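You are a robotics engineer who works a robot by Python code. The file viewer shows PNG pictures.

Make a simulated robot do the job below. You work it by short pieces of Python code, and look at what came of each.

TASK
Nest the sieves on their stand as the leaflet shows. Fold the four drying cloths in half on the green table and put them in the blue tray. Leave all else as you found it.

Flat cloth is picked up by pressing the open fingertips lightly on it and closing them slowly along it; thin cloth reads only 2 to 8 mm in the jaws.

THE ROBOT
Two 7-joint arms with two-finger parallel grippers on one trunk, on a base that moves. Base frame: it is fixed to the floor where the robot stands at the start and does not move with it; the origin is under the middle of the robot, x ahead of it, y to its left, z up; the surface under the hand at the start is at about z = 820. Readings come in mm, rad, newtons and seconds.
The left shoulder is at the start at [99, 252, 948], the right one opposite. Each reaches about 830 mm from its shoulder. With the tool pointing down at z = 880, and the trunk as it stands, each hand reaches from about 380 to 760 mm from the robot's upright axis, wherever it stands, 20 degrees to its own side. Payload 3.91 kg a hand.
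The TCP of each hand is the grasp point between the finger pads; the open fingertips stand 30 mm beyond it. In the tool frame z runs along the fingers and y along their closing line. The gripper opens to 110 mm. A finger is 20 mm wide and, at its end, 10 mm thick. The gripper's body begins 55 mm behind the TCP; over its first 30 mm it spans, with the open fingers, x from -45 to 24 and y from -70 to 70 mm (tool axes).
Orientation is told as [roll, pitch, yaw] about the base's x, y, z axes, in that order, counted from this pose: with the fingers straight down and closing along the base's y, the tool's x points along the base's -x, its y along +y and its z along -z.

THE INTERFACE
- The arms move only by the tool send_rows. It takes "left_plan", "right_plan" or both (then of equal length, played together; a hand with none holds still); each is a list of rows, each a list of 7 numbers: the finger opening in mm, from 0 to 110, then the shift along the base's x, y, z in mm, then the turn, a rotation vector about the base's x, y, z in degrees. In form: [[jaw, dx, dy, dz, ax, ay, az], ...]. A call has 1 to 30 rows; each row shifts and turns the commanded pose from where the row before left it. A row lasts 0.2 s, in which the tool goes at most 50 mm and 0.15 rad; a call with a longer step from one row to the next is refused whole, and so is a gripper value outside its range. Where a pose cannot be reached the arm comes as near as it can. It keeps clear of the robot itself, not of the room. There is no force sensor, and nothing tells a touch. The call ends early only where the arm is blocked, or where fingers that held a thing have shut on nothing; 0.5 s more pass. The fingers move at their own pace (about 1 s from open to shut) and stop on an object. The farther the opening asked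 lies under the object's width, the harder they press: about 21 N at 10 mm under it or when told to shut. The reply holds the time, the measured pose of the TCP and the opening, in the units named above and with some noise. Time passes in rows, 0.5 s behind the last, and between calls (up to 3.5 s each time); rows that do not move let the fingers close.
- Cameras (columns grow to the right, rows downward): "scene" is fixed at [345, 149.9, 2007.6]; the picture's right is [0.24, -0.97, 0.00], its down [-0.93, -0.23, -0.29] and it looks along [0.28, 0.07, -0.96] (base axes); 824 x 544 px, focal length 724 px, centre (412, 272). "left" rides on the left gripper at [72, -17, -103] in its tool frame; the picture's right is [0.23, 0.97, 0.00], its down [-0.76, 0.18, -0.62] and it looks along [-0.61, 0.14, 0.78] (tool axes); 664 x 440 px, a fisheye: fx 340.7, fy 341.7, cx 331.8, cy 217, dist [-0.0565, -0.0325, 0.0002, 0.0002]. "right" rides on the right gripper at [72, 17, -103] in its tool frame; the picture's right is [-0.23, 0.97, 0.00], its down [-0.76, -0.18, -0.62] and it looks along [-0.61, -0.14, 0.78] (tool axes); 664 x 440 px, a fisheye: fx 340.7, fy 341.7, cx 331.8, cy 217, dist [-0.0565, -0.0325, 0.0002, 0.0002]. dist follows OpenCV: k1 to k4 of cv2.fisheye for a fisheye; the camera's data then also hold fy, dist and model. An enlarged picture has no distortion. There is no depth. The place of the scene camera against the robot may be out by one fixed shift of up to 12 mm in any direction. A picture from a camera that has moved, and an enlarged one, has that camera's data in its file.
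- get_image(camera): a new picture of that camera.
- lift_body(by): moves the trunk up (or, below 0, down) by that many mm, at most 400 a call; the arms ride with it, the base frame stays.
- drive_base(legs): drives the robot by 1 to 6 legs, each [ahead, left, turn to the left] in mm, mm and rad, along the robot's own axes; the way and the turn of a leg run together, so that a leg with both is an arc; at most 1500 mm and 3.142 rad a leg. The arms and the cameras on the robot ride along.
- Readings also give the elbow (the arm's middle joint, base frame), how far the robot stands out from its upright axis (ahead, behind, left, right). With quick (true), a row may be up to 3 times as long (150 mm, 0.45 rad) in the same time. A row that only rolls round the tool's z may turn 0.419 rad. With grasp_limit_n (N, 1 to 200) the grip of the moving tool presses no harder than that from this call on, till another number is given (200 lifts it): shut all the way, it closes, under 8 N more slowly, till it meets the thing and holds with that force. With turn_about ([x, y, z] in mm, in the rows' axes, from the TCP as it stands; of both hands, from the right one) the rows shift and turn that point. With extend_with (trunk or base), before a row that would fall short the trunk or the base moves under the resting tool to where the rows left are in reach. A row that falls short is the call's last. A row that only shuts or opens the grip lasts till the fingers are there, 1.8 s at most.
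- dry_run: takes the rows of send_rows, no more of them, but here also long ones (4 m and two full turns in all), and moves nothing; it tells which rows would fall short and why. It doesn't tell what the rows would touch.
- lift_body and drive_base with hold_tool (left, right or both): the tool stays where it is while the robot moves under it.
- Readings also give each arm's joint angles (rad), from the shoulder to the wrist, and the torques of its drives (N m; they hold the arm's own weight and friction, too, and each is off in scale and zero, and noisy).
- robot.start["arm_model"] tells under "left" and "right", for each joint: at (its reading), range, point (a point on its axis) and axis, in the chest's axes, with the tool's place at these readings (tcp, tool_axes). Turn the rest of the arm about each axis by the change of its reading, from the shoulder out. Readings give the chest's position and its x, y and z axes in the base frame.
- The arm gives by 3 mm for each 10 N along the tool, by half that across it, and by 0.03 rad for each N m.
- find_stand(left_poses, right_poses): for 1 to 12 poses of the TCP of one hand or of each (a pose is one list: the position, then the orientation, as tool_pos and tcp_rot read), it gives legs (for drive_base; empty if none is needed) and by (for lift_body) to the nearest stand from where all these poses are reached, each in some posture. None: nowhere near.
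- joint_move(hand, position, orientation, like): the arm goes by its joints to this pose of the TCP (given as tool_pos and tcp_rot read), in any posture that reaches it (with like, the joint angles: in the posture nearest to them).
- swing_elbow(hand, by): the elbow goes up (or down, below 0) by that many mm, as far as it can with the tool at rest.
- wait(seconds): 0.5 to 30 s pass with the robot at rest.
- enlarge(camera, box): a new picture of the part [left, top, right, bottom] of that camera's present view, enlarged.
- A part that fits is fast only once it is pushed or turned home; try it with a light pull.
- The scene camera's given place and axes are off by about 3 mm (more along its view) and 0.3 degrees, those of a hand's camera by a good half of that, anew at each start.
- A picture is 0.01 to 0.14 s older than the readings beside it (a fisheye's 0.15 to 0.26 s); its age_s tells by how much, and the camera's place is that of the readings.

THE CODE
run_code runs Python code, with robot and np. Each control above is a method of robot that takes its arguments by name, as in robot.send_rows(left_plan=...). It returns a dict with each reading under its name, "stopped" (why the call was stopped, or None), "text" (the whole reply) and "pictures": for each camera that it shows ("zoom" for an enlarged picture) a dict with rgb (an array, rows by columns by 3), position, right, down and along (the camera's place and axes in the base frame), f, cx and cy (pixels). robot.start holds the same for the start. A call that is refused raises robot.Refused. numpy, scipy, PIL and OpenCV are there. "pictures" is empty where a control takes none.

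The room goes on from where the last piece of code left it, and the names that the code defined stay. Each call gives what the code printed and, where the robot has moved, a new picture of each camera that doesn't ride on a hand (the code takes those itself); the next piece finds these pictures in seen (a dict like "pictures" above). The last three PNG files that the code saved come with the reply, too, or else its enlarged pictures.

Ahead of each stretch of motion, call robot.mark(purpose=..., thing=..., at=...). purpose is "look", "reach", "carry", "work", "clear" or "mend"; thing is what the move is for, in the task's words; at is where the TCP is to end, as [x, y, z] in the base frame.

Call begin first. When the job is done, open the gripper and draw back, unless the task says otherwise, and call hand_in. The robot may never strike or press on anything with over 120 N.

Request:
begin()

```text
The code runs in /workdir/runs/start0.
clock: 0.0
left_tool_pos: [458.2, 314.5, 1060.0]
left_tcp_rot: [-0.008, 0.004, -0.002]
left_gripper_width: 110.0
left_joint angles: [0.312, 2.344, 0.824, 1.672, 2.337, -1.756, 0.634]
left_joint torques: [10.23, 6.58, 5.81, -4.97, 0.08, 0.23, 0.02]
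left_elbow: [206.0, 475.0, 1173.0]
right_tool_pos: [478.8, -67.7, 1035.1]
right_tcp_rot: [0.003, -0.002, -0.004]
right_gripper_width: 110.0
right_joint angles: [2.803, 0.351, -1.47, 1.525, -1.038, 1.861, -1.857]
right_joint torques: [17.1, 0.48, 7.89, -3.16, -0.23, -0.09, -0.01]
right_elbow: [370.9, -338.0, 1122.0]
trunk travel left (down, up): [-207.0, 307.0]
robot x, y, heading: [2.7, 1.4, 0.001]
stands out: [520.0, 320.0, 560.0, 400.0]
chest position: [83.7, 0.1, 960.6]
chest axes: [[0.7819, 0.0, -0.6234], [0.0, 1.0, 0.0], [0.6234, 0.0, 0.7819]]
at 0 s; pictures: scene
```

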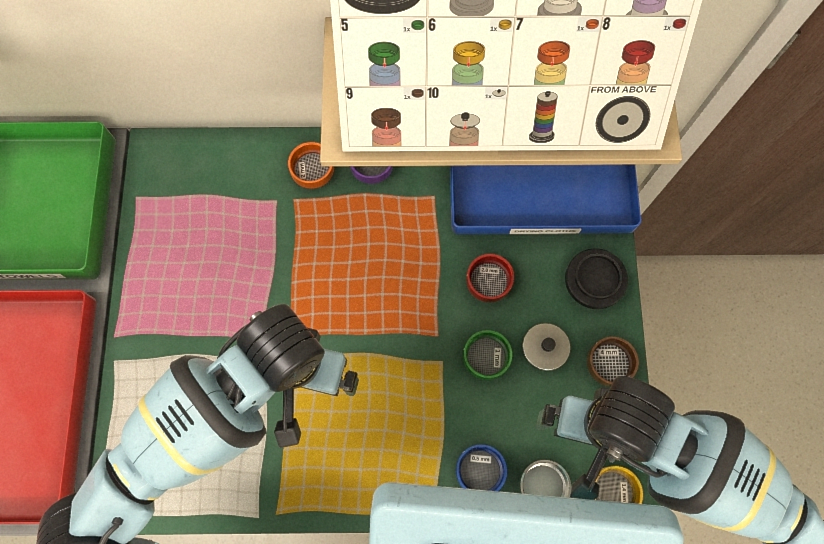

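```python
print(robot.start.keys())
print(robot.start['text'])
print(robot.start['arm_model'])
from PIL import Image
import cv2
def sv(p,name):
    Image.fromarray(p['rgb']).save(name)
r=robot.get_image(camera='left'); L0=r['pictures']['left']; sv(L0,'l.png')
r=robot.get_image(camera='right'); R0=r['pictures']['right']; sv(R0,'r.png')
print({k:v for k,v in L0.items() if k!='rgb'})
print({k:v for k,v in robot.start['pictures']['scene'].items() if k!='rgb'})
r=robot.enlarge(camera='scene',box=[320,0,720,170]); sv(r['pictures']['zoom'],'z.png')
```

```text
dict_keys(['stopped', 'text', 'clock', 'left_tool_pos', 'left_tcp_rot', 'left_gripper_width', 'left_joint angles', 'left_joint torques', 'left_elbow', 'right_tool_pos', 'right_tcp_rot', 'right_gripper_width', 'right_joint angles', 'right_joint torques', 'right_elbow', 'trunk travel left (down, up)', 'robot x, y, heading', 'stands out', 'chest position', 'chest axes', 'pictures', 'arm_model'])
clock: 0.0
left_tool_pos: [458.2, 314.5, 1060.0]
left_tcp_rot: [-0.008, 0.004, -0.002]
left_gripper_width: 110.0
left_joint angles: [0.312, 2.344, 0.824, 1.672, 2.337, -1.756, 0.634]
left_joint torques: [10.23, 6.58, 5.81, -4.97, 0.08, 0.23, 0.02]
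left_elbow: [206.0, 475.0, 1173.0]
right_tool_pos: [478.8, -67.7, 1035.1]
right_tcp_rot: [0.003, -0.002, -0.004]
right_gripper_width: 110.0
right_joint angles: [2.803, 0.351, -1.47, 1.525, -1.038, 1.861, -1.857]
right_joint torques: [17.1, 0.48, 7.89, -3.16, -0.23, -0.09, -0.01]
right_elbow: [370.9, -338.0, 1122.0]
trunk travel left (down, up): [-207.0, 307.0]
robot x, y, heading: [2.7, 1.4, 0.001]
stands out: [520.0, 320.0, 560.0, 400.0]
chest position: [83.7, 0.1, 960.6]
chest axes: [[0.7819, 0.0, -0.6234], [0.0, 1.0, 0.0], [0.6234, 0.0, 0.7819]]
{'left': {'at': [0.31241, 2.34345, 0.82449, 1.67185, 2.33734, -1.75545, 0.63425], 'range': [[-1.15192, 2.96706], [-0.40143, 2.56563], [-2.56563, 2.56563], [0.03491, 2.51327], [-2.86234, 2.86234], [-2.00713, 2.00713], [-3.00197, 3.00197]], 'point': [[20.0, 182.0, 0.0], [20.0, 252.0, 0.0], [-1.4, 323.5, 66.3], [-36.9, 474.9, 242.3], [7.7, 437.5, 327.1], [112.9, 315.9, 460.4], [147.0, 315.5, 417.3]], 'axis': [[0.0, -1.0, 0.0], [0.9516, 0.0, 0.3074], [0.2146, -0.716, -0.6643], [0.8481, 0.4739, -0.2369], [-0.5036, 0.5821, -0.6384], [-0.4697, -0.8047, -0.3631], [-0.6203, 0.0082, 0.7843]], 'slides': [False, False, False, False, False, False, False], 'tcp': [230.8, 314.4, 311.4], 'tool_axes': [[-0.7843, 0.0014, -0.6203], [0.0062, 1.0, -0.0055], [0.6203, -0.0082, -0.7843]]}, 'right': {'at': [2.8037, 0.35133, -1.47027, 1.52524, -1.03917, 1.86087, -1.8572], 'range': [[-1.15192, 2.96706], [-0.40143, 2.56563], [-2.56563, 2.56563], [0.03491, 2.51327], [-2.86234, 2.86234], [-2.00713, 2.00713], [-3.00197, 3.00197]], 'point': [[20.0, -182.0, 0.0], [20.0, -252.0, 0.0], [51.1, -286.4, 88.4], [124.2, -338.5, 305.5], [136.7, -259.9, 370.5], [143.6, -68.2, 453.3], [178.0, -68.0, 410.3]], 'axis': [[0.0, -1.0, 0.0], [0.9434, 0.0, -0.3316], [0.3113, -0.3441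, 0.8858], [-0.9501, -0.0942, 0.2973], [0.033, 0.9176, 0.3962], [-0.749, 0.2852, -0.598], [0.6246, 0.003, -0.7809]], 'slides': [False, False, False, False, False, False, False], 'tcp': [262.3, -67.6, 304.9], 'tool_axes': [[-0.7809, 0.0028, -0.6246], [0.0003, 1.0, 0.0041], [0.6246, 0.003, -0.7809]]}}
{'position': array([ 386.8,  298.7, 1163.3]), 'right': array([-0.2246,  0.9744, -0.0083]), 'down': array([0.7642, 0.1814, 0.6189]), 'along': array([ 0.6045,  0.1326, -0.7855]), 'f': 340.7, 'cx': 331.8, 'cy': 217.0, 'fy': 341.7, 'dist': array([-0.0565, -0.0325,  0.0002,  0.0002]), 'model': 'fisheye', 'age_s': 0.202}
{'position': array([ 345. ,  149.9, 2007.6]), 'right': array([ 0.2399, -0.9708,  0.    ]), 'down': array([-0.9301, -0.2298, -0.2866]), 'along': array([ 0.2783,  0.0688, -0.958 ]), 'f': 723.5, 'cx': 412.0, 'cy': 272.0, 'age_s': 0.103}
at 0 s; pictures: l.png, r.png, z.png
```

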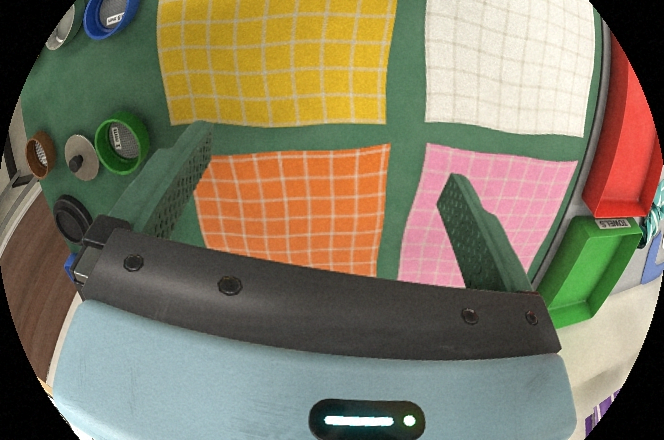

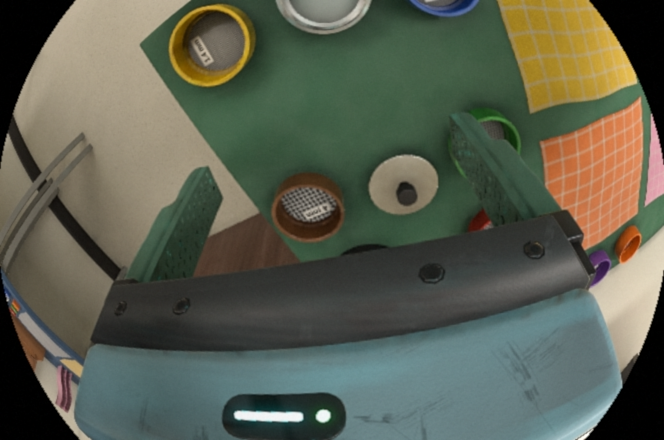

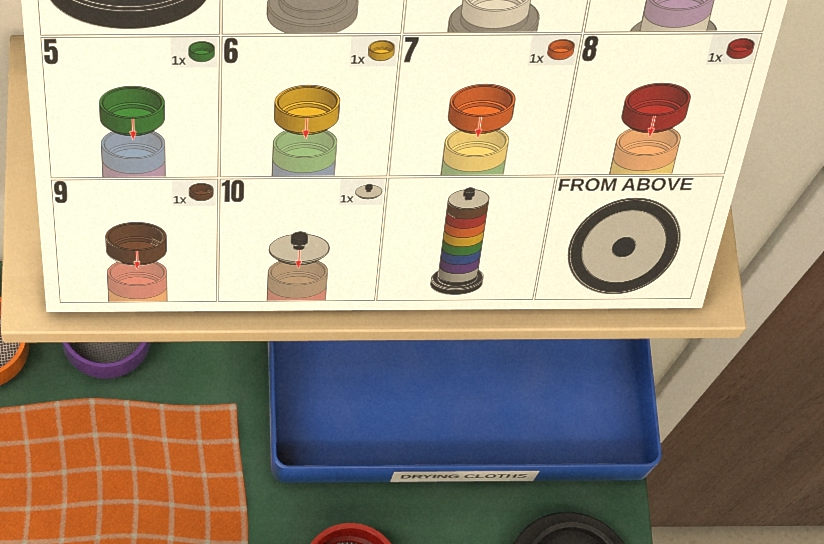

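```python
r=robot.enlarge(camera='scene',box=[490,80,610,155]); sv(r['pictures']['zoom'],'z1.png')
r=robot.enlarge(camera='scene',box=[320,0,520,100]); sv(r['pictures']['zoom'],'z2.png')
r=robot.enlarge(camera='scene',box=[510,0,710,100]); sv(r['pictures']['zoom'],'z3.png')
print({k:v for k,v in r['pictures']['zoom'].items() if k!='rgb'})
```

```text
{'position': array([ 345. ,  149.9, 2007.6]), 'right': array([ 0.2399, -0.9708,  0.    ]), 'down': array([-0.9301, -0.2298, -0.2866]), 'along': array([ 0.2783,  0.0688, -0.958 ]), 'f': 2980.7, 'cx': -403.8, 'cy': 1120.6, 'age_s': 0.103}
at 0 s; pictures: z1.png, z2.png, z3.png
```

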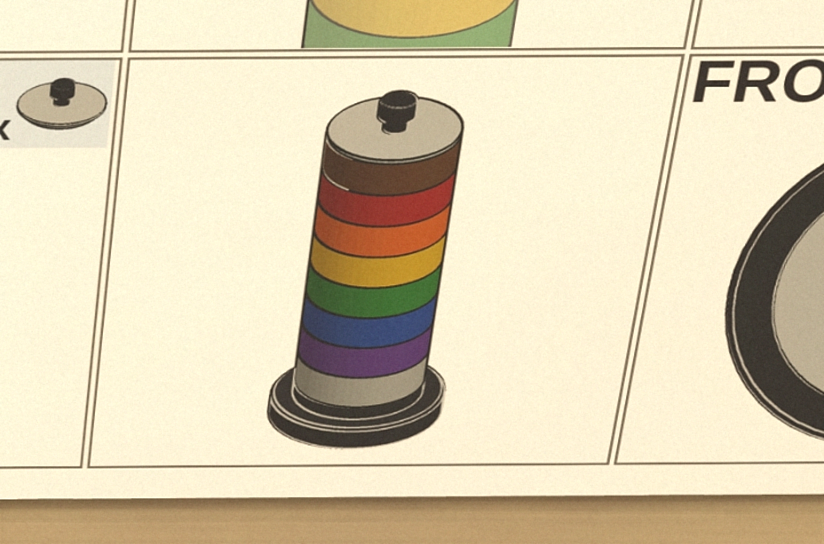

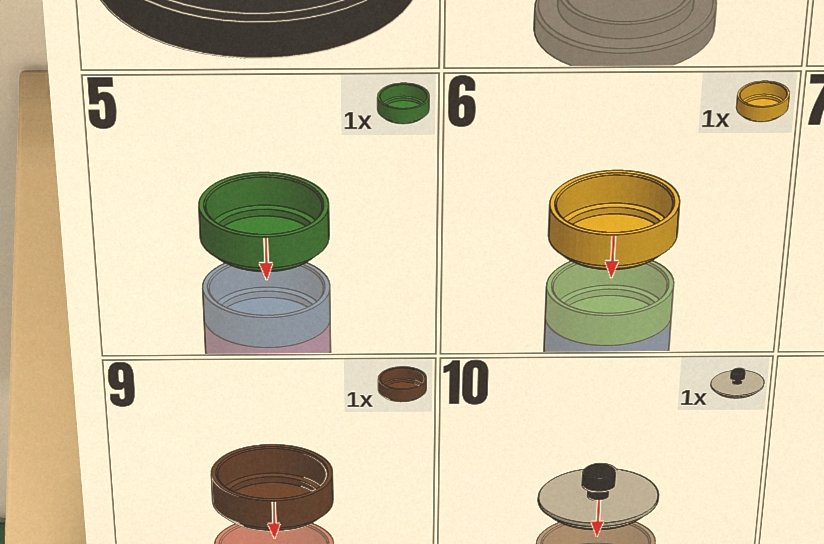

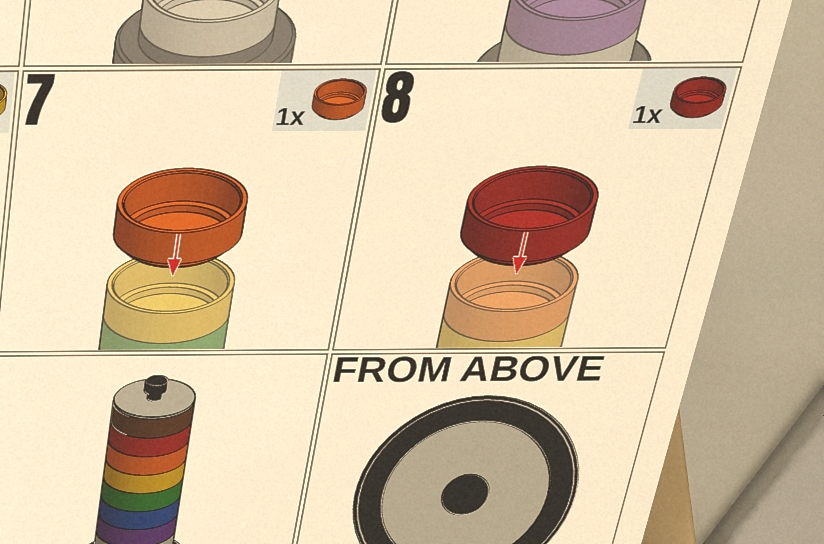

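```python
r=robot.enlarge(camera='scene',box=[445,235,665,395]); sv(r['pictures']['zoom'],'z1.png')
r=robot.enlarge(camera='scene',box=[445,400,665,544]); sv(r['pictures']['zoom'],'z2.png')
r=robot.enlarge(camera='scene',box=[270,115,420,215]); sv(r['pictures']['zoom'],'z3.png')
```

```text
at 0 s; pictures: z1.png, z2.png, z3.png
```

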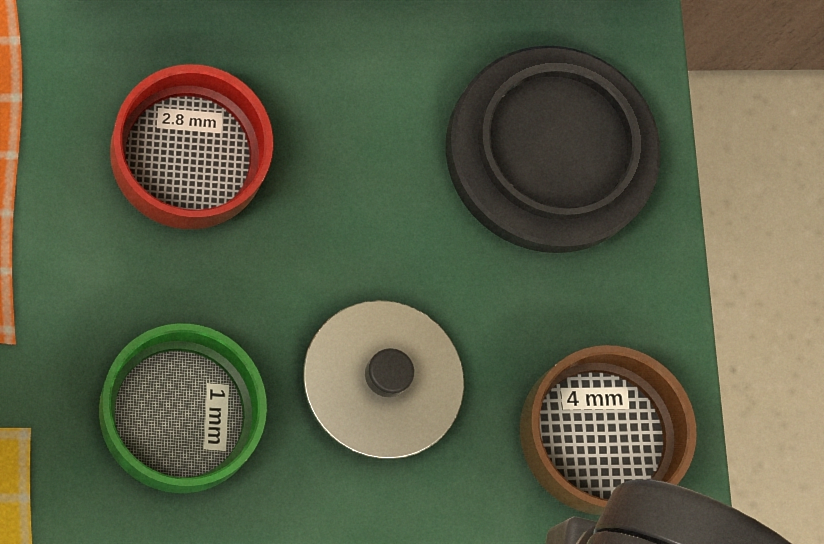

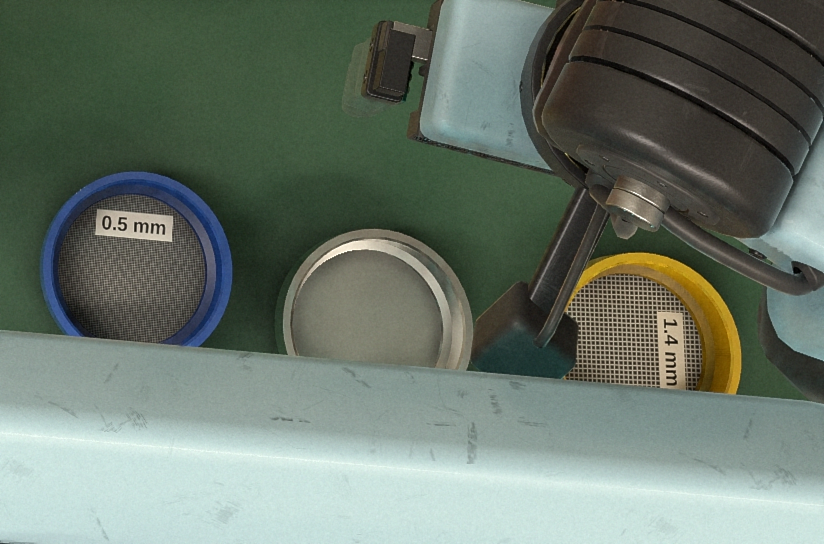

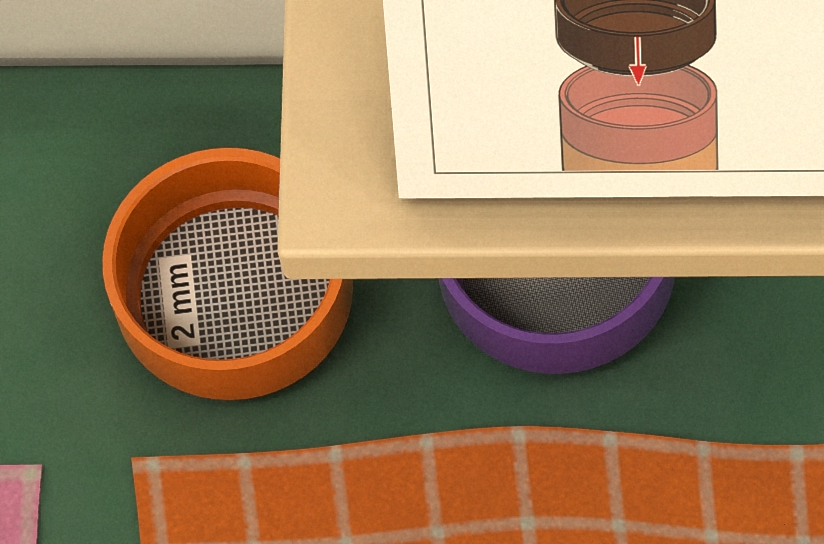

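```python
S0=robot.start['pictures']['scene']
def ray(p,u,v):
    if p.get('model')=='fisheye':
        K=np.array([[p['f'],0,p['cx']],[0,p['fy'],p['cy']],[0,0,1]])
        x=(u-p['cx'])/p['f']; y=(v-p['cy'])/p['fy']
        td=np.hypot(x,y); th=td; k=p['dist']
        for _ in range(30):
            f=th*(1+k[0]*th**2+k[1]*th**4+k[2]*th**6+k[3]*th**8)-td
            df=1+3*k[0]*th**2+5*k[1]*th**4+7*k[2]*th**6+9*k[3]*th**8
            th-=f/df
        s=np.sin(th)/max(td,1e-9)
        d=p['right']*x*s+p['down']*y*s+p['along']*np.cos(th)
    else:
        d=p['right']*(u-p['cx'])/p['f']+p['down']*(v-p['cy'])/p.get('fy',p['f'])+p['along']
    return np.array(p['position'],float),d/np.linalg.norm(d)
def onz(p,u,v,z):
    o,d=ray(p,u,v); return o+d*(z-o[2])/d[2]
def proj(p,X):
    X=np.atleast_2d(np.array(X,float))-p['position']
    x=X@p['right'];y=X@p['down'];z=X@p['along']
    if p.get('model')=='fisheye':
        r=np.hypot(x,y); th=np.arctan2(r,z); k=p['dist']
        td=th*(1+k[0]*th**2+k[1]*th**4+k[2]*th**6+k[3]*th**8)
        return np.c_[p['cx']+p['f']*td*x/np.maximum(r,1e-9),p['cy']+p['fy']*td*y/np.maximum(r,1e-9)]
    return np.c_[p['cx']+p['f']*x/z,p['cy']+p.get('fy',p['f'])*y/z]
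def tri(obs):
    A=np.zeros((3,3));b=np.zeros(3)
    for p,u,v in obs:
        o,d=ray(p,u,v); M=np.eye(3)-np.outer(d,d); A+=M;b+=M@o
    X=np.linalg.solve(A,b)
    return X,[np.round(proj(p,X)[0]-[u,v],1) for p,u,v in obs]
np.set_printoptions(suppress=True,precision=1,linewidth=150)
pts=dict(pinkTL=(135,197),pinkTR=(277,200),pinkBR=(266,334),pinkBL=(114,336),orTL=(293,199),orTR=(436,196),orBR=(438,335),orBL=(292,333),
 yTR=(443,361),yBR=(443,513),yBL=(276,514),wTL=(114,359),wBR=(259,517),tabTL=(130,128),tabBR=(660,530),tabR=(635,236),trayFL=(453,233),trayFR=(638,233))
for k,(u,v) in pts.items(): print(k,onz(S0,u,v,820))
for k,(u,v) in dict(red=(491,276),green=(488,354),lid=(547,346),brown=(614,360),stand=(596,277),blue=(482,469),pan=(546,485),yellow=(618,488),orange=(311,164),purple=(371,158)).items(): print(k,onz(S0,u,v,845))
print(tri([(S0,443,361),(L0,170,124),(R0,530,112)]))
print(tri([(S0,438,335),(L0,196,160),(R0,541,142)]))
print(tri([(S0,292,333),(L0,390,144),(R0,641,97)]))
print(tri([(S0,114,359),(L0,583,136)]))
print(tri([(S0,114,336),(L0,577,161)]))
print(tri([(S0,549,344),(L0,76,162),(R0,407,194)]))
```

```text
pinkTL [706.9 743.9 820. ]
pinkTR [761.7 498.5 820. ]
pinkBR [526.5 446.  820. ]
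pinkBL [462.4 691.4 820. ]
orTL [770.3 471.6 820. ]
orTR [836.4 227.6 820. ]
orBR [593.8 166.7 820. ]
orBL [538.6 404.4 820. ]
yTR [553.2 148.6 820. ]
yBR [321.1  94.3 820. ]
yBL [257.2 346.5 820. ]
wTL [425.9 677.6 820. ]
wBR [246.6 370.8 820. ]
tabTL [832.6 799.7 820. ]
tabBR [ 377.3 -237.6  820. ]
tabR [ 846.5 -125.7  820. ]
trayFL [776.  182.9 820. ]
trayFR [ 853.2 -129.9  820. ]
red [707.7 103.3 845. ]
green [577.5  80.4 845. ]
lid [613.4 -10.1 845. ]
brown [ 616.8 -119.7  845. ]
stand [748.1 -67.7 845. ]
blue [399.2  51.5 845. ]
pan [399.5 -49.4 845. ]
yellow [ 421.8 -157.8  845. ]
orange [832.4 453.  845. ]
purple [868.8 353.7 845. ]
(array([555.1, 144. , 825.2]), [array([ 3.1, -1. ]), array([ 1.8, -0.9]), array([ 2.2, -1.5])])
(array([602.3, 169.3, 813.3]), [array([-0.5, -4.5]), array([-2.7, -4. ]), array([ 1.1, -2. ])])
(array([534.3, 399.8, 825.8]), [array([1.3, 2.3]), array([3.1, 2.8]), array([-0.4,  0.6])])
(array([430.3, 686.3, 800. ]), [array([ 0.7, -1.7]), array([ 0.8, -1.6])])
(array([469.6, 699.1, 800.5]), [array([ 1.7, -2.9]), array([ 1.7, -2.6])])
(array([619. , -16.1, 846.4]), [array([ 2.4, -0.7]), array([-0.1,  0.4]), array([ 2.8, -3. ])])
at 0 s; pictures: none, as the robot has not moved
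```

```python
a=onz(S0,131,128,820); b=onz(S0,320,127,820); print(a,b,np.degrees(np.arctan2(*(b-a)[:2][::-1])))
a=onz(S0,110,533,820); b=onz(S0,368,533,820); print(a,b,np.degrees(np.arctan2(*(b-a)[:2][::-1])))
TH=np.radians(13.9)
V=np.array([np.cos(TH),np.sin(TH),0]); W=np.array([-np.sin(TH),np.cos(TH),0])   # away, left
def T(X): X=np.array(X,float); return np.array([X@V,X@W,X[2]])
def B(v,w,z): return V*v+W*w+np.array([0,0,z])
print('wall',T(onz(S0,131,128,820)),T(onz(S0,320,127,820)),'front',T(a),T(b))
for k,(u,v) in pts.items(): print(k,T(onz(S0,u,v,820)))
for k,(u,v) in dict(red=(491,276),green=(488,354),lid=(547,346),brown=(614,360),stand=(596,277),blue=(482,469),pan=(546,485),yellow=(618,488),orange=(311,164),purple=(371,158)).items(): print(k,T(onz(S0,u,v,845)))
for z in (1000,1100,1150,1200,1250,1300):
    print(z,[T(onz(S0,u,v,z)) for u,v in [(325,17),(321,161),(681,160)]])
r=robot.enlarge(camera='left',box=[480,200,664,440]); sv(r['pictures']['zoom'],'z1.png')
r=robot.enlarge(camera='left',box=[0,100,220,440]); sv(r['pictures']['zoom'],'z2.png')
r=robot.enlarge(camera='scene',box=[0,100,330,320]); sv(r['pictures']['zoom'],'z3.png')
```

```text
[833.  797.9 820. ] [917.6 464.2 820. ] -75.78270426286957
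[168.9 587.5 820. ] [264.6 200.2 820. ] -76.11939455981661
wall [1000.3  574.4  820. ] [1002.2  230.1  820. ] front [305.1 529.8 820. ] [305.  130.7 820. ]
pinkTL [864.9 552.3 820. ]
pinkTR [859.1 300.9 820. ]
pinkBR [618.3 306.5 820. ]
pinkBL [614.9 560.  820. ]
orTL [861.  272.7 820. ]
orTR [866.6  20.  820. ]
orBR [616.5  19.2 820. ]
orBL [619.9 263.1 820. ]
yTR [572.7  11.4 820. ]
yBR [334.3  14.4 820. ]
yBL [332.9 274.5 820. ]
wTL [576.3 555.5 820. ]
wBR [328.5 300.7 820. ]
tabTL [1000.3  576.2  820. ]
tabBR [ 309.2 -321.3  820. ]
tabR [ 791.5 -325.3  820. ]
trayFL [797.2  -8.9 820. ]
trayFR [ 797.1 -331.1  820. ]
red [711.8 -69.7 845. ]
green [579.9 -60.7 845. ]
lid [ 593.  -157.1  845. ]
brown [ 570.  -264.3  845. ]
stand [ 710.  -245.4  845. ]
blue [399.8 -45.9 845. ]
pan [ 376.  -143.9  845. ]
yellow [ 371.5 -254.5  845. ]
orange [916.8 239.8 845. ]
purple [928.3 134.6 845. ]
1000 [array([1105. ,  203.8, 1000. ]), array([ 849. ,  201.1, 1000. ]), array([ 850.5, -347.6, 1000. ])]
1100 [array([1032.2,  189.8, 1100. ]), array([ 801.6,  187.4, 1100. ]), array([ 802.9, -306.8, 1100. ])]
1150 [array([ 995.7,  182.8, 1150. ]), array([ 777.8,  180.5, 1150. ]), array([ 779.1, -286.5, 1150. ])]
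1200 [array([ 959.3,  175.8, 1200. ]), array([ 754.1,  173.7, 1200. ]), array([ 755.3, -266.1, 1200. ])]
1250 [array([ 922.9,  168.8, 1250. ]), array([ 730.4,  166.8, 1250. ]), array([ 731.5, -245.8, 1250. ])]
1300 [array([ 886.5,  161.8, 1300. ]), array([ 706.7,  159.9, 1300. ]), array([ 707.7, -225.4, 1300. ])]
at 0 s; pictures: z1.png, z2.png, z3.png
```

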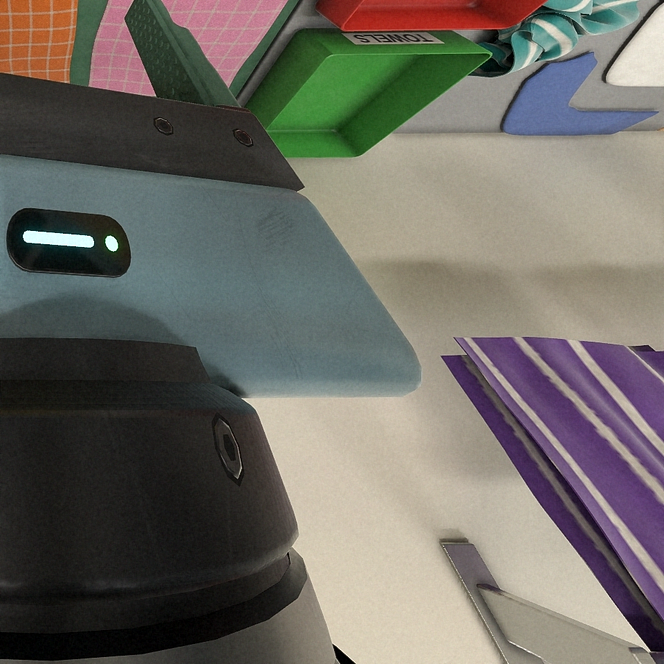

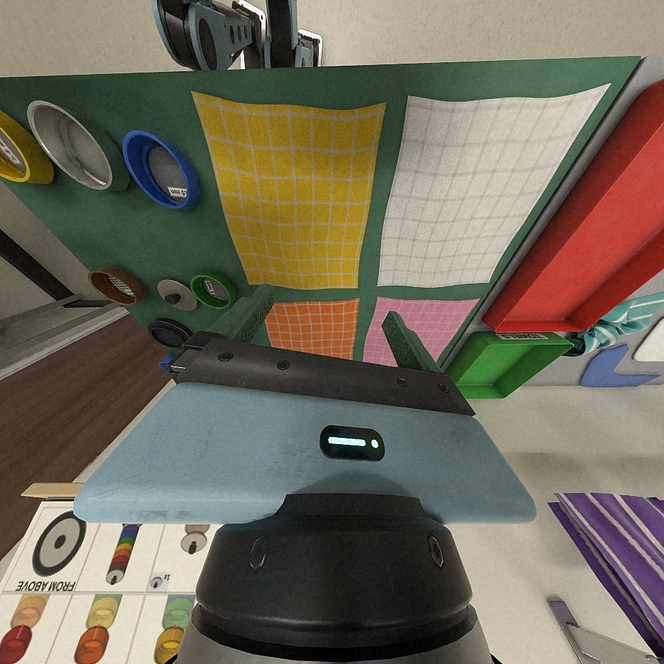

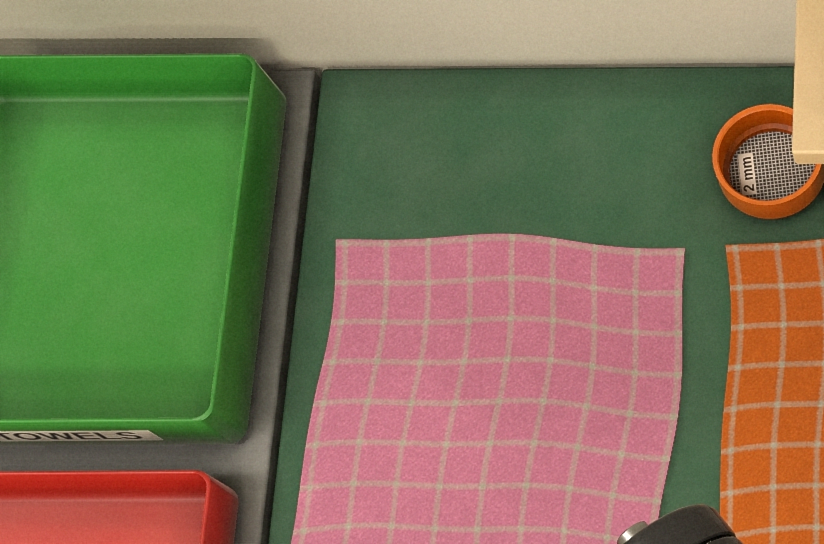

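```python
r=robot.enlarge(camera='left',box=[0,100,220,440]); ZL=r['pictures']['zoom']; print({k:v for k,v in ZL.items() if k!='rgb'})
Image.fromarray(ZL['rgb'][440:560,0:180]).resize((900,600),Image.LANCZOS).save('z1.png')
r=robot.enlarge(camera='right',box=[0,0,664,440]); ZR=r['pictures']['zoom']; sv(ZR,'z2.png'); print({k:v for k,v in ZR.items() if k!='rgb'})
r=robot.enlarge(camera='left',box=[0,0,400,120]); ZL2=r['pictures']['zoom']; sv(ZL2,'z3.png'); print({k:v for k,v in ZL2.items() if k!='rgb'})
```

```text
{'position': array([ 386.8,  298.7, 1163.3]), 'right': array([-0.2,  1. , -0. ]), 'down': array([0.8, 0.2, 0.6]), 'along': array([ 0.6,  0.1, -0.8]), 'f': 154.8, 'cx': 331.8, 'cy': 331.8, 'age_s': 0.202}
{'position': array([ 406.8,  -51.1, 1138.1]), 'right': array([0.2, 1. , 0. ]), 'down': array([ 0.8, -0.2,  0.6]), 'along': array([ 0.6, -0.1, -0.8]), 'f': 154.8, 'cx': 331.8, 'cy': 331.8, 'age_s': 0.219}
{'position': array([ 386.8,  298.7, 1163.3]), 'right': array([-0.2,  1. , -0. ]), 'down': array([0.8, 0.2, 0.6]), 'along': array([ 0.6,  0.1, -0.8]), 'f': 277.6, 'cx': 595.0, 'cy': 595.0, 'age_s': 0.202}
at 0 s; pictures: z1.png, z2.png, z3.png
```

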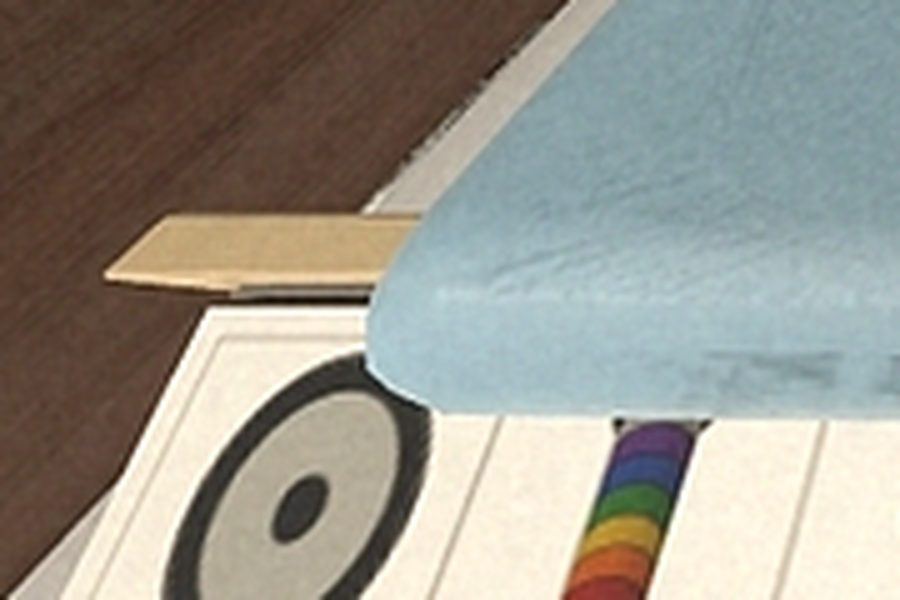

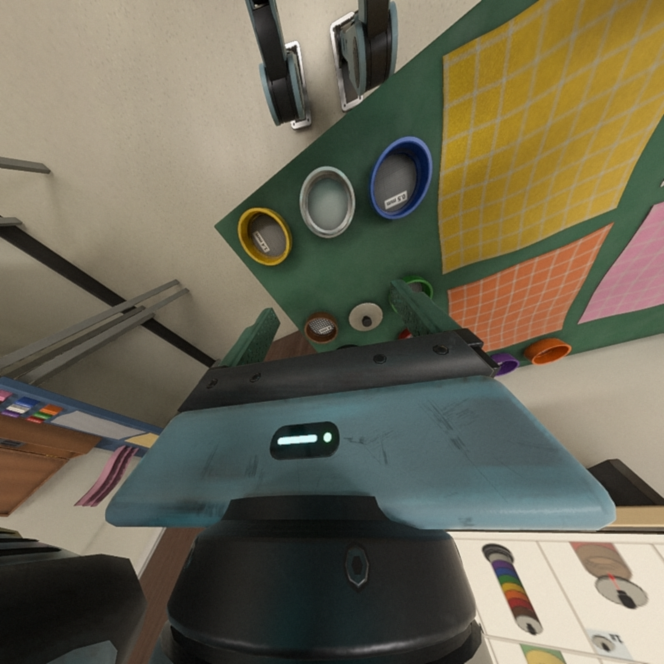

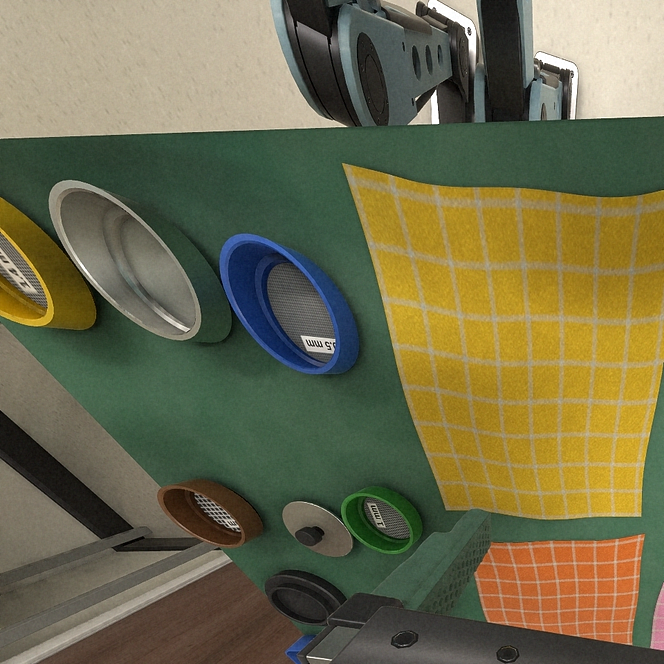

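```python
np.set_printoptions(suppress=True,precision=2,linewidth=150)
X,e=tri([(ZL,21,495),(S0,681,160)]); print(T(X),e)
X,e=tri([(ZL,33,483),(S0,678,165)]); print(T(X),e)
def zoom(cam,box): return robot.enlarge(camera=cam,box=[int(round(x)) for x in box])['pictures']['zoom']
Zy=zoom('right',[155,0,270,100]); sv(Zy,'z1.png')
Zb=zoom('right',[260,140,450,260]); sv(Zb,'z2.png')
Zg=zoom('left',[15,100,165,250]); sv(Zg,'z3.png')
for z in (Zy,Zb,Zg): print(z['rgb'].shape,z['f'],z['cx'],z['cy'],z['along'])
```

```text
[ 786.84 -292.14 1135.19] [array([-0.7, -0.2]), array([-0.3, -0.6])]
[ 785.9  -292.76 1121.85] [array([-0.6, -0.2]), array([-0.4, -0.6])]
(664, 664, 3) 1178.6 891.3 1092.2 [ 0.61 -0.14 -0.78]
(664, 664, 3) 1122.5 245.6 393.1 [ 0.61 -0.14 -0.78]
(664, 664, 3) 286.3 614.0 614.0 [ 0.6   0.13 -0.79]
at 0 s; pictures: z1.png, z2.png, z3.png
```

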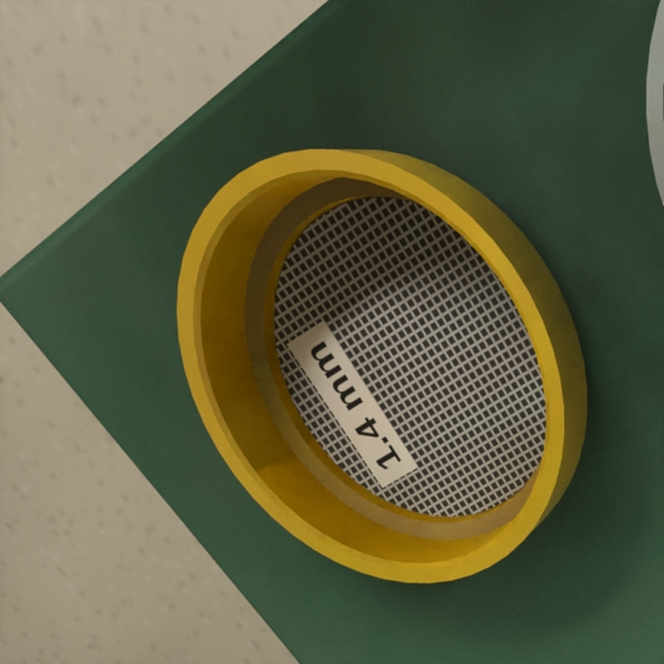

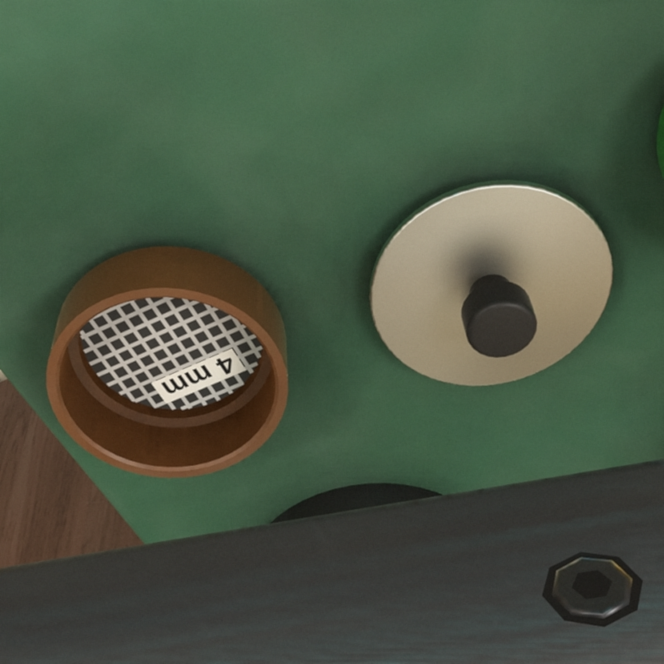

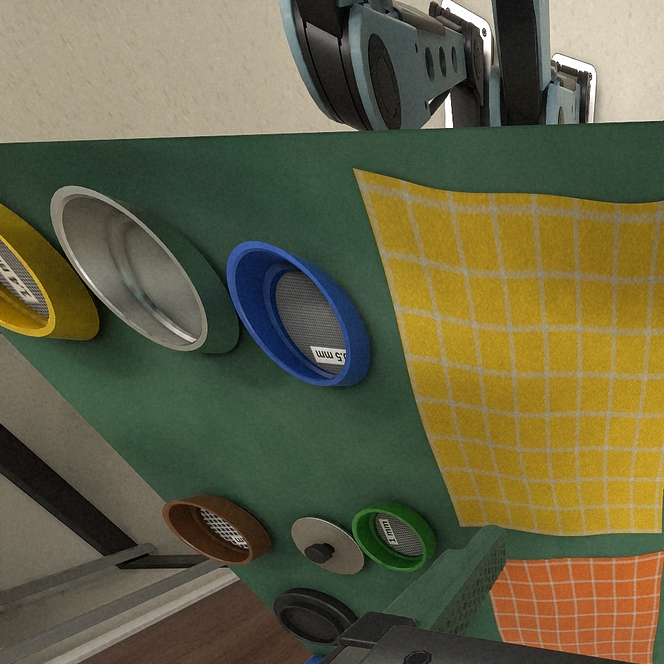

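```python
from scipy import ndimage, optimize
from scipy.spatial.transform import Rotation as Rot
from PIL import ImageDraw
def sample(p,X):
    uv=proj(p,X.reshape(-1,3))
    im=p['rgb'].astype(np.float32)
    out=np.stack([ndimage.map_coordinates(im[...,c],[uv[:,1]-0.5,uv[:,0]-0.5],order=1,mode='constant',cval=0) for c in range(3)],-1)
    return out.reshape(X.shape[:-1]+(3,))
def ortho(p,v0,w0,z,hv,hw=None,s=4):
    hw=hw or hv
    vv=v0+hv-(np.arange(int(2*hv*s))+.5)/s; ww=w0+hw-(np.arange(int(2*hw*s))+.5)/s
    X=vv[:,None,None]*V+ww[None,:,None]*W+np.array([0,0,z])
    return sample(p,X).astype(np.uint8)
def zoom_at(cam,p,X,rad):
    # enlarge round 3D point X with radius rad mm (p: present full picture of that camera)
    ang=np.linspace(0,2*np.pi,24); P=[]
    for dz in (-12,6):
        P.append(np.array(X)+np.c_[rad*np.cos(ang),rad*np.sin(ang),dz+0*ang])
    uv=proj(p,np.vstack(P)); h,w=p['rgb'].shape[:2]
    b=[max(0,uv[:,0].min()),max(0,uv[:,1].min()),min(w,uv[:,0].max()),min(h,uv[:,1].max())]
    return zoom(cam,b)
G={}
guess=dict(red=(711.8,-69.7),green=(579.9,-60.7),lid=(593,-157),brown=(570,-264.3),stand=(710,-245.4),blue=(400,-46),pan=(376,-144),yellow=(371.5,-254.5),orange=(917,240),purple=(928,135))
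ZS={k:zoom_at('scene',S0,B(v,w,845),62) for k,(v,w) in guess.items()}
ZRr={k:zoom_at('right',R0,B(*guess[k],845),50) for k in ('yellow','brown','lid','green')}
ZRr['pan']=zoom('right',[260,0,390,45]); ZRr['blue']=zoom('right',[380,0,500,30])
rows=[]
for k in ('yellow','brown','pan','blue'):
    rows.append(np.vstack([ortho(ZS[k],*guess[k],850,55,s=3),ortho(ZRr[k],*guess[k],850,55,s=3),ortho(ZL2,*guess[k],850,55,s=3)]))
Image.fromarray(np.hstack(rows)).save('z1.png')
```

```text
at 0 s; pictures: z1.png
```

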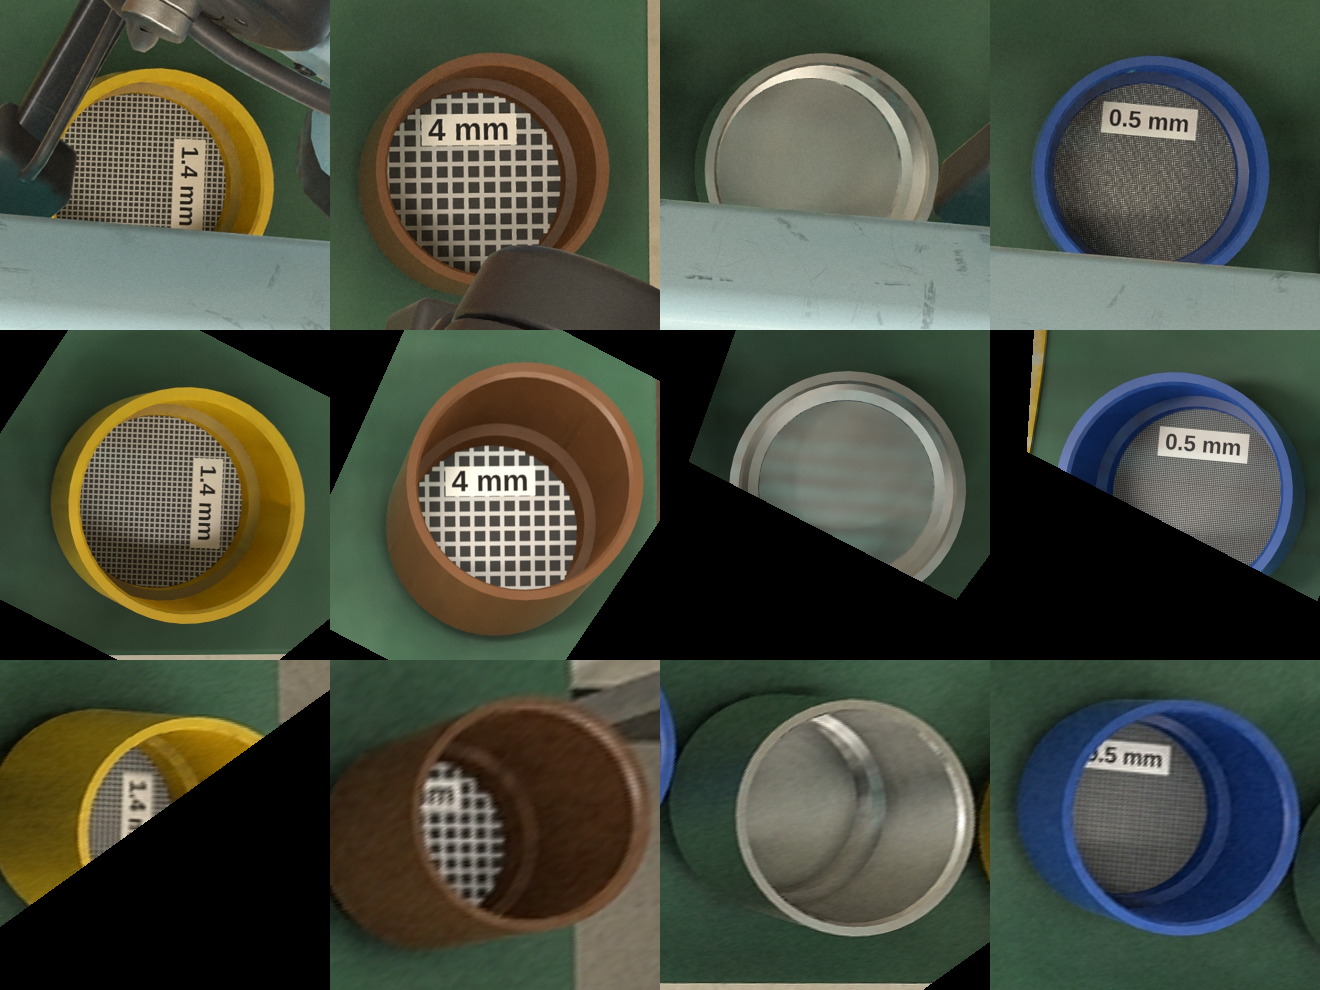

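```python
def edge_map(p,v0,w0,z,half=60,s=5):
    im=ortho(p,v0,w0,z,half,s=s).astype(np.float32)
    valid=ndimage.binary_erosion(im.sum(-1)>0,iterations=6)
    im=np.sqrt(im)*16
    gv=np.stack([-ndimage.gaussian_filter(im[...,c],1.3,order=(1,0)) for c in range(3)],-1)*valid[...,None]
    gw=np.stack([-ndimage.gaussian_filter(im[...,c],1.3,order=(0,1)) for c in range(3)],-1)*valid[...,None]
    return gv,gw
def fitc(p,v0,w0,z,r0=39.2,search=6,dr=1.0,half=60,s=5,arc=None,cap=2.5):
    gv,gw=edge_map(p,v0,w0,z,half,s)
    ang=np.radians(np.arange(0,360,2.0)) if arc is None else np.radians(np.arange(arc[0],arc[1],1.5))
    ca,sa=np.cos(ang),np.sin(ang)
    def g(cv,cw,r):
        i=(v0+half-(cv+r*ca))*s-.5; j=(w0+half-(cw+r*sa))*s-.5
        a=np.stack([ndimage.map_coordinates(gv[...,c],[i,j],order=1) for c in range(3)],-1)
        b=np.stack([ndimage.map_coordinates(gw[...,c],[i,j],order=1) for c in range(3)],-1)
        rad=np.linalg.norm(a*ca[:,None]+b*sa[:,None],axis=-1); tan=np.linalg.norm(-a*sa[:,None]+b*ca[:,None],axis=-1)
        return np.maximum(rad-1.5*tan,0)
    # coarse hough
    n=gv.shape[0]; best=(-1,)
    ds=np.arange(-search,search+.01,0.4)
    DV,DW=np.meshgrid(ds,ds,indexing='ij')
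    for r in np.arange(r0-dr,r0+dr+.01,0.33):
        i=np.clip(np.round((half-(DV[...,None]+r*ca))*s-.5).astype(int),0,n-1); j=np.clip(np.round((half-(DW[...,None]+r*sa))*s-.5).astype(int),0,n-1)
        a=gv[i,j];b=gw[i,j]
        rad=np.linalg.norm(a*ca[:,None]+b*sa[:,None],axis=-1); tan=np.linalg.norm(-a*sa[:,None]+b*ca[:,None],axis=-1)
        sc=np.tanh(np.maximum(rad-1.5*tan,0)/(cap*2)).mean(-1)
        k=np.unravel_index(sc.argmax(),sc.shape)
        if sc[k]>best[0]: best=(sc[k],v0+DV[k],w0+DW[k],r)
    _,cv,cw,r=best
    for it in range(2):
        rs=r+np.arange(-0.8,0.81,0.05); Gm=np.array([g(cv,cw,x) for x in rs])
        k=Gm.argmax(0); ok=(k>0)&(k<len(rs)-1)&(Gm.max(0)>1.5)
        P=np.c_[cv+rs[k]*ca,cw+rs[k]*sa][ok]
        if dr==0: 
            res=optimize.least_squares(lambda q:np.hypot(*(P-q[:2]).T)-r0,[cv,cw],loss='cauchy',f_scale=.15); cv,cw=res.x
        else:
            res=optimize.least_squares(lambda q:np.hypot(*(P-q[:2]).T)-q[2],[cv,cw,r],loss='cauchy',f_scale=.15); cv,cw,r=res.x
    return np.array([cv,cw,r,best[0],ok.mean(),np.median(abs(res.fun))])
def show(p,f,z,half=55,s=4,extra=()):
    im=Image.fromarray(ortho(p,f[0],f[1],z,half,s=s)); d=ImageDraw.Draw(im)
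    for (cv,cw,r,col) in [(f[0],f[1],f[2],(255,0,255))]+list(extra):
        for a in np.radians(np.arange(0,360,6)):
            x=(f[1]+half-(cw+r*np.sin(a)))*s; y=(f[0]+half-(cv+r*np.cos(a)))*s
            d.rectangle([x-1,y-1,x,y],fill=col)
    return np.array(im)
for k in ('yellow','brown','pan','blue','green'):
    v,w=guess[k]
    for z in (850,):
        print(k,z,'S',fitc(ZS[k],v,w,z),'R',fitc(ZRr[k],v,w-10,z),'L',fitc(ZL2,v,w-10,z))
for k in ('red','orange','purple'):
    print(k,fitc(ZS[k],*guess[k],850))
print('R orange',fitc(ZR,917,230,850,search=10),'R purple',fitc(ZR,928,124,850,search=10))
Image.fromarray(np.vstack([np.hstack([ortho(p,710,-250,840,75,s=4) for p in (ZS['stand'],ZL2)]),np.hstack([ortho(p,593,-163,830,75,s=4) for p in (ZS['lid'],ZRr['lid'])])])).save('z1.png')
```

```text
yellow 850 S [ 364.82 -251.9    38.89    0.52    0.53    0.05] R [ 368.   -261.73   39.41    0.99    0.99    0.05] L [ 367.84 -265.06   39.67    0.38    0.38    0.08]
brown 850 S [ 568.49 -263.53   38.93    0.82    0.85    0.05] R [ 574.58 -274.26   39.57    0.96    0.99    0.05] L [ 573.79 -276.46   39.59    0.57    0.85    0.18]
pan 850 S [ 374.32 -142.9    38.96    0.63    0.62    0.03] R [ 377.79 -151.51   39.48    0.62    0.62    0.04] L [ 378.36 -154.12   39.68    1.      1.      0.16]
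blue 850 S [397.43 -45.12  39.     0.73   0.76   0.05] R [401.35 -52.35  39.57   0.58   0.58   0.05] L [402.42 -54.64  39.43   0.93   0.99   0.11]
green 850 S [579.18 -60.39  38.96   0.97   0.99   0.05] R [586.28 -67.99  39.68   0.44   0.51   0.05] L [584.96 -70.07  39.27   0.77   0.93   0.17]
red [709.87 -68.8   39.02   0.94   0.99   0.05]
orange [917.38 240.09  39.06   0.79   0.79   0.04]
purple [926.47 134.36  39.02   0.35   0.36   0.04]
R orange [927.48 239.08  37.75   0.3    0.3    0.34] R purple [938.05 132.41  37.26   0.17   0.22   0.3 ]
at 0 s; pictures: z1.png
```

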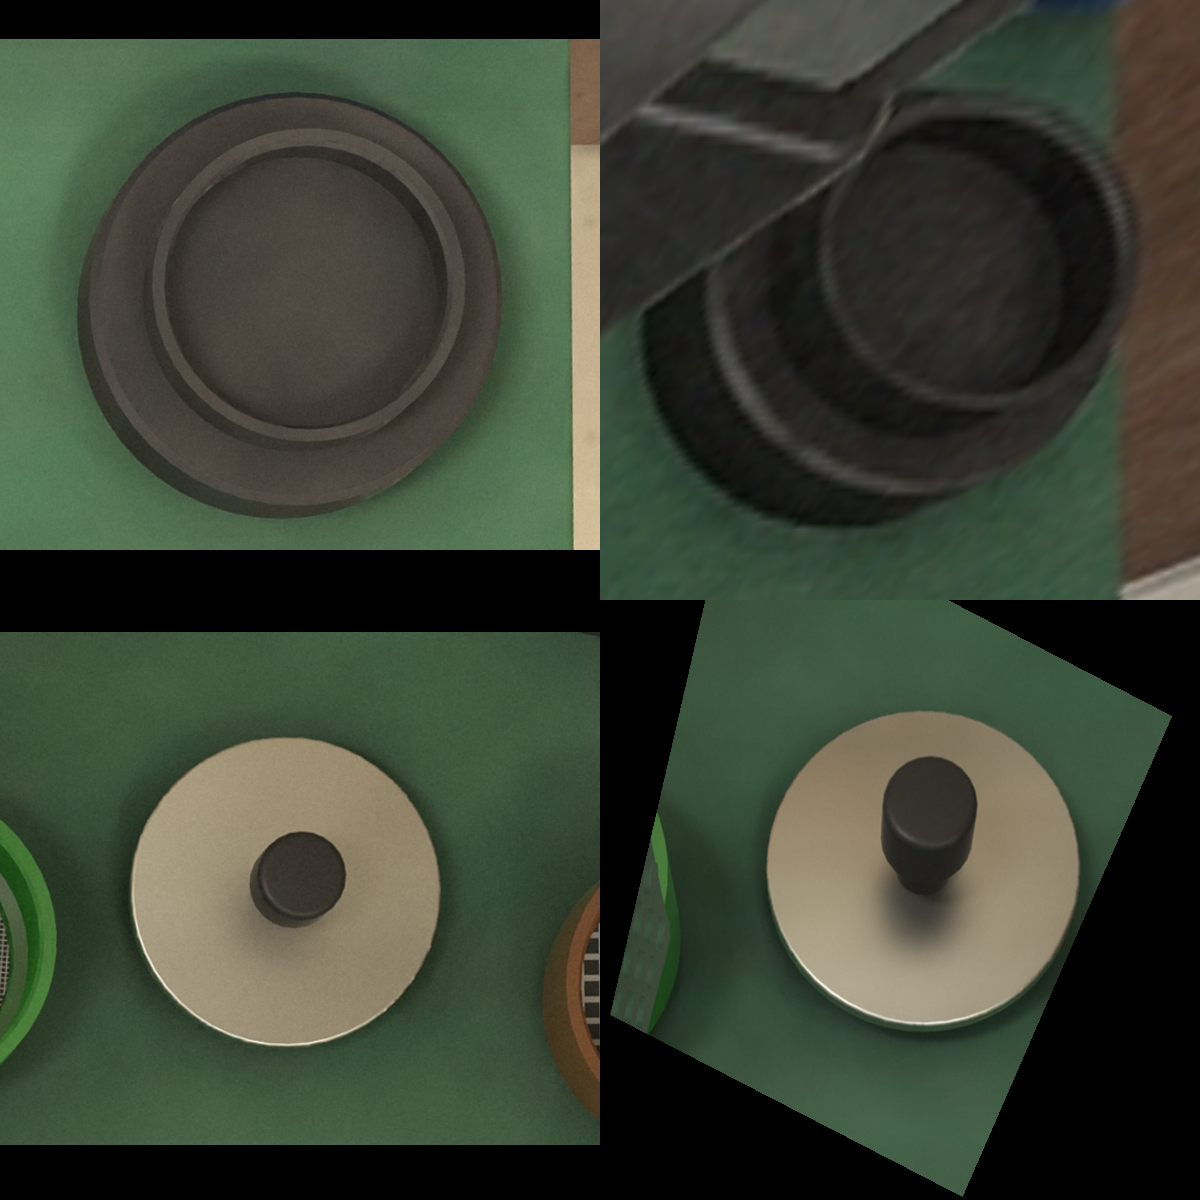

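```python
def relevel(p,f,z0,z):
    o=T(p['position']); k=(o[2]-z)/(o[2]-z0)
    return np.array([o[0]+(f[0]-o[0])*k,o[1]+(f[1]-o[1])*k,f[2]*k])
def zforR(p,f,z0,R=39.0):
    o=T(p['position']); return o[2]-(o[2]-z0)*R/f[2]
pairs=[]
for k in ('yellow','brown','pan','blue','green'):
    v,w=guess[k]
    fs=fitc(ZS[k],v,w,850); fr=fitc(ZRr[k],v,w-10,850); fl=fitc(ZL2,v,w-10,850)
    a=relevel(ZRr[k],fr,850,853); b=relevel(ZL2,fl,850,853)
    print(k,a,b,zforR(ZRr[k],fr,850))
    pairs.append((B(fs[0],fs[1],850),B(*(a[:2]*.6+b[:2]*.4),853)))
ZL3=zoom('left',[330,0,600,200]); ZL4=zoom('left',[150,60,440,200])
ZS1=zoom('scene',[90,180,460,544])
ims=[ortho(p,600,290,821,110,310,s=2) for p in (ZS1,ZL3,ZL4)]
Image.fromarray(np.vstack(ims)).save('z1.png')
ims=[ortho(p,450,130,821,150,200,s=2) for p in (ZS1,ZL2,ZR)]
Image.fromarray(np.vstack([np.hstack(ims[:2]),np.hstack([ims[2],ims[2]*0])])).save('z2.png')
```

```text
yellow [ 368.15 -260.54   39.  ] [ 368.6  -260.64   39.29] 852.9684322043794
brown [ 572.58 -272.94   39.16] [ 572.58 -271.92   39.22] 854.1408565384604
pan [ 377.84 -151.47   39.07] [ 379.02 -150.76   39.3 ] 853.4819397774345
blue [401.16 -53.33  39.16] [402.85 -52.23  39.05] 854.1741619100438
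green [584.16 -68.81  39.26] [583.64 -67.52  38.89] 854.9097296473037
at 0 s; pictures: z1.png, z2.png
```

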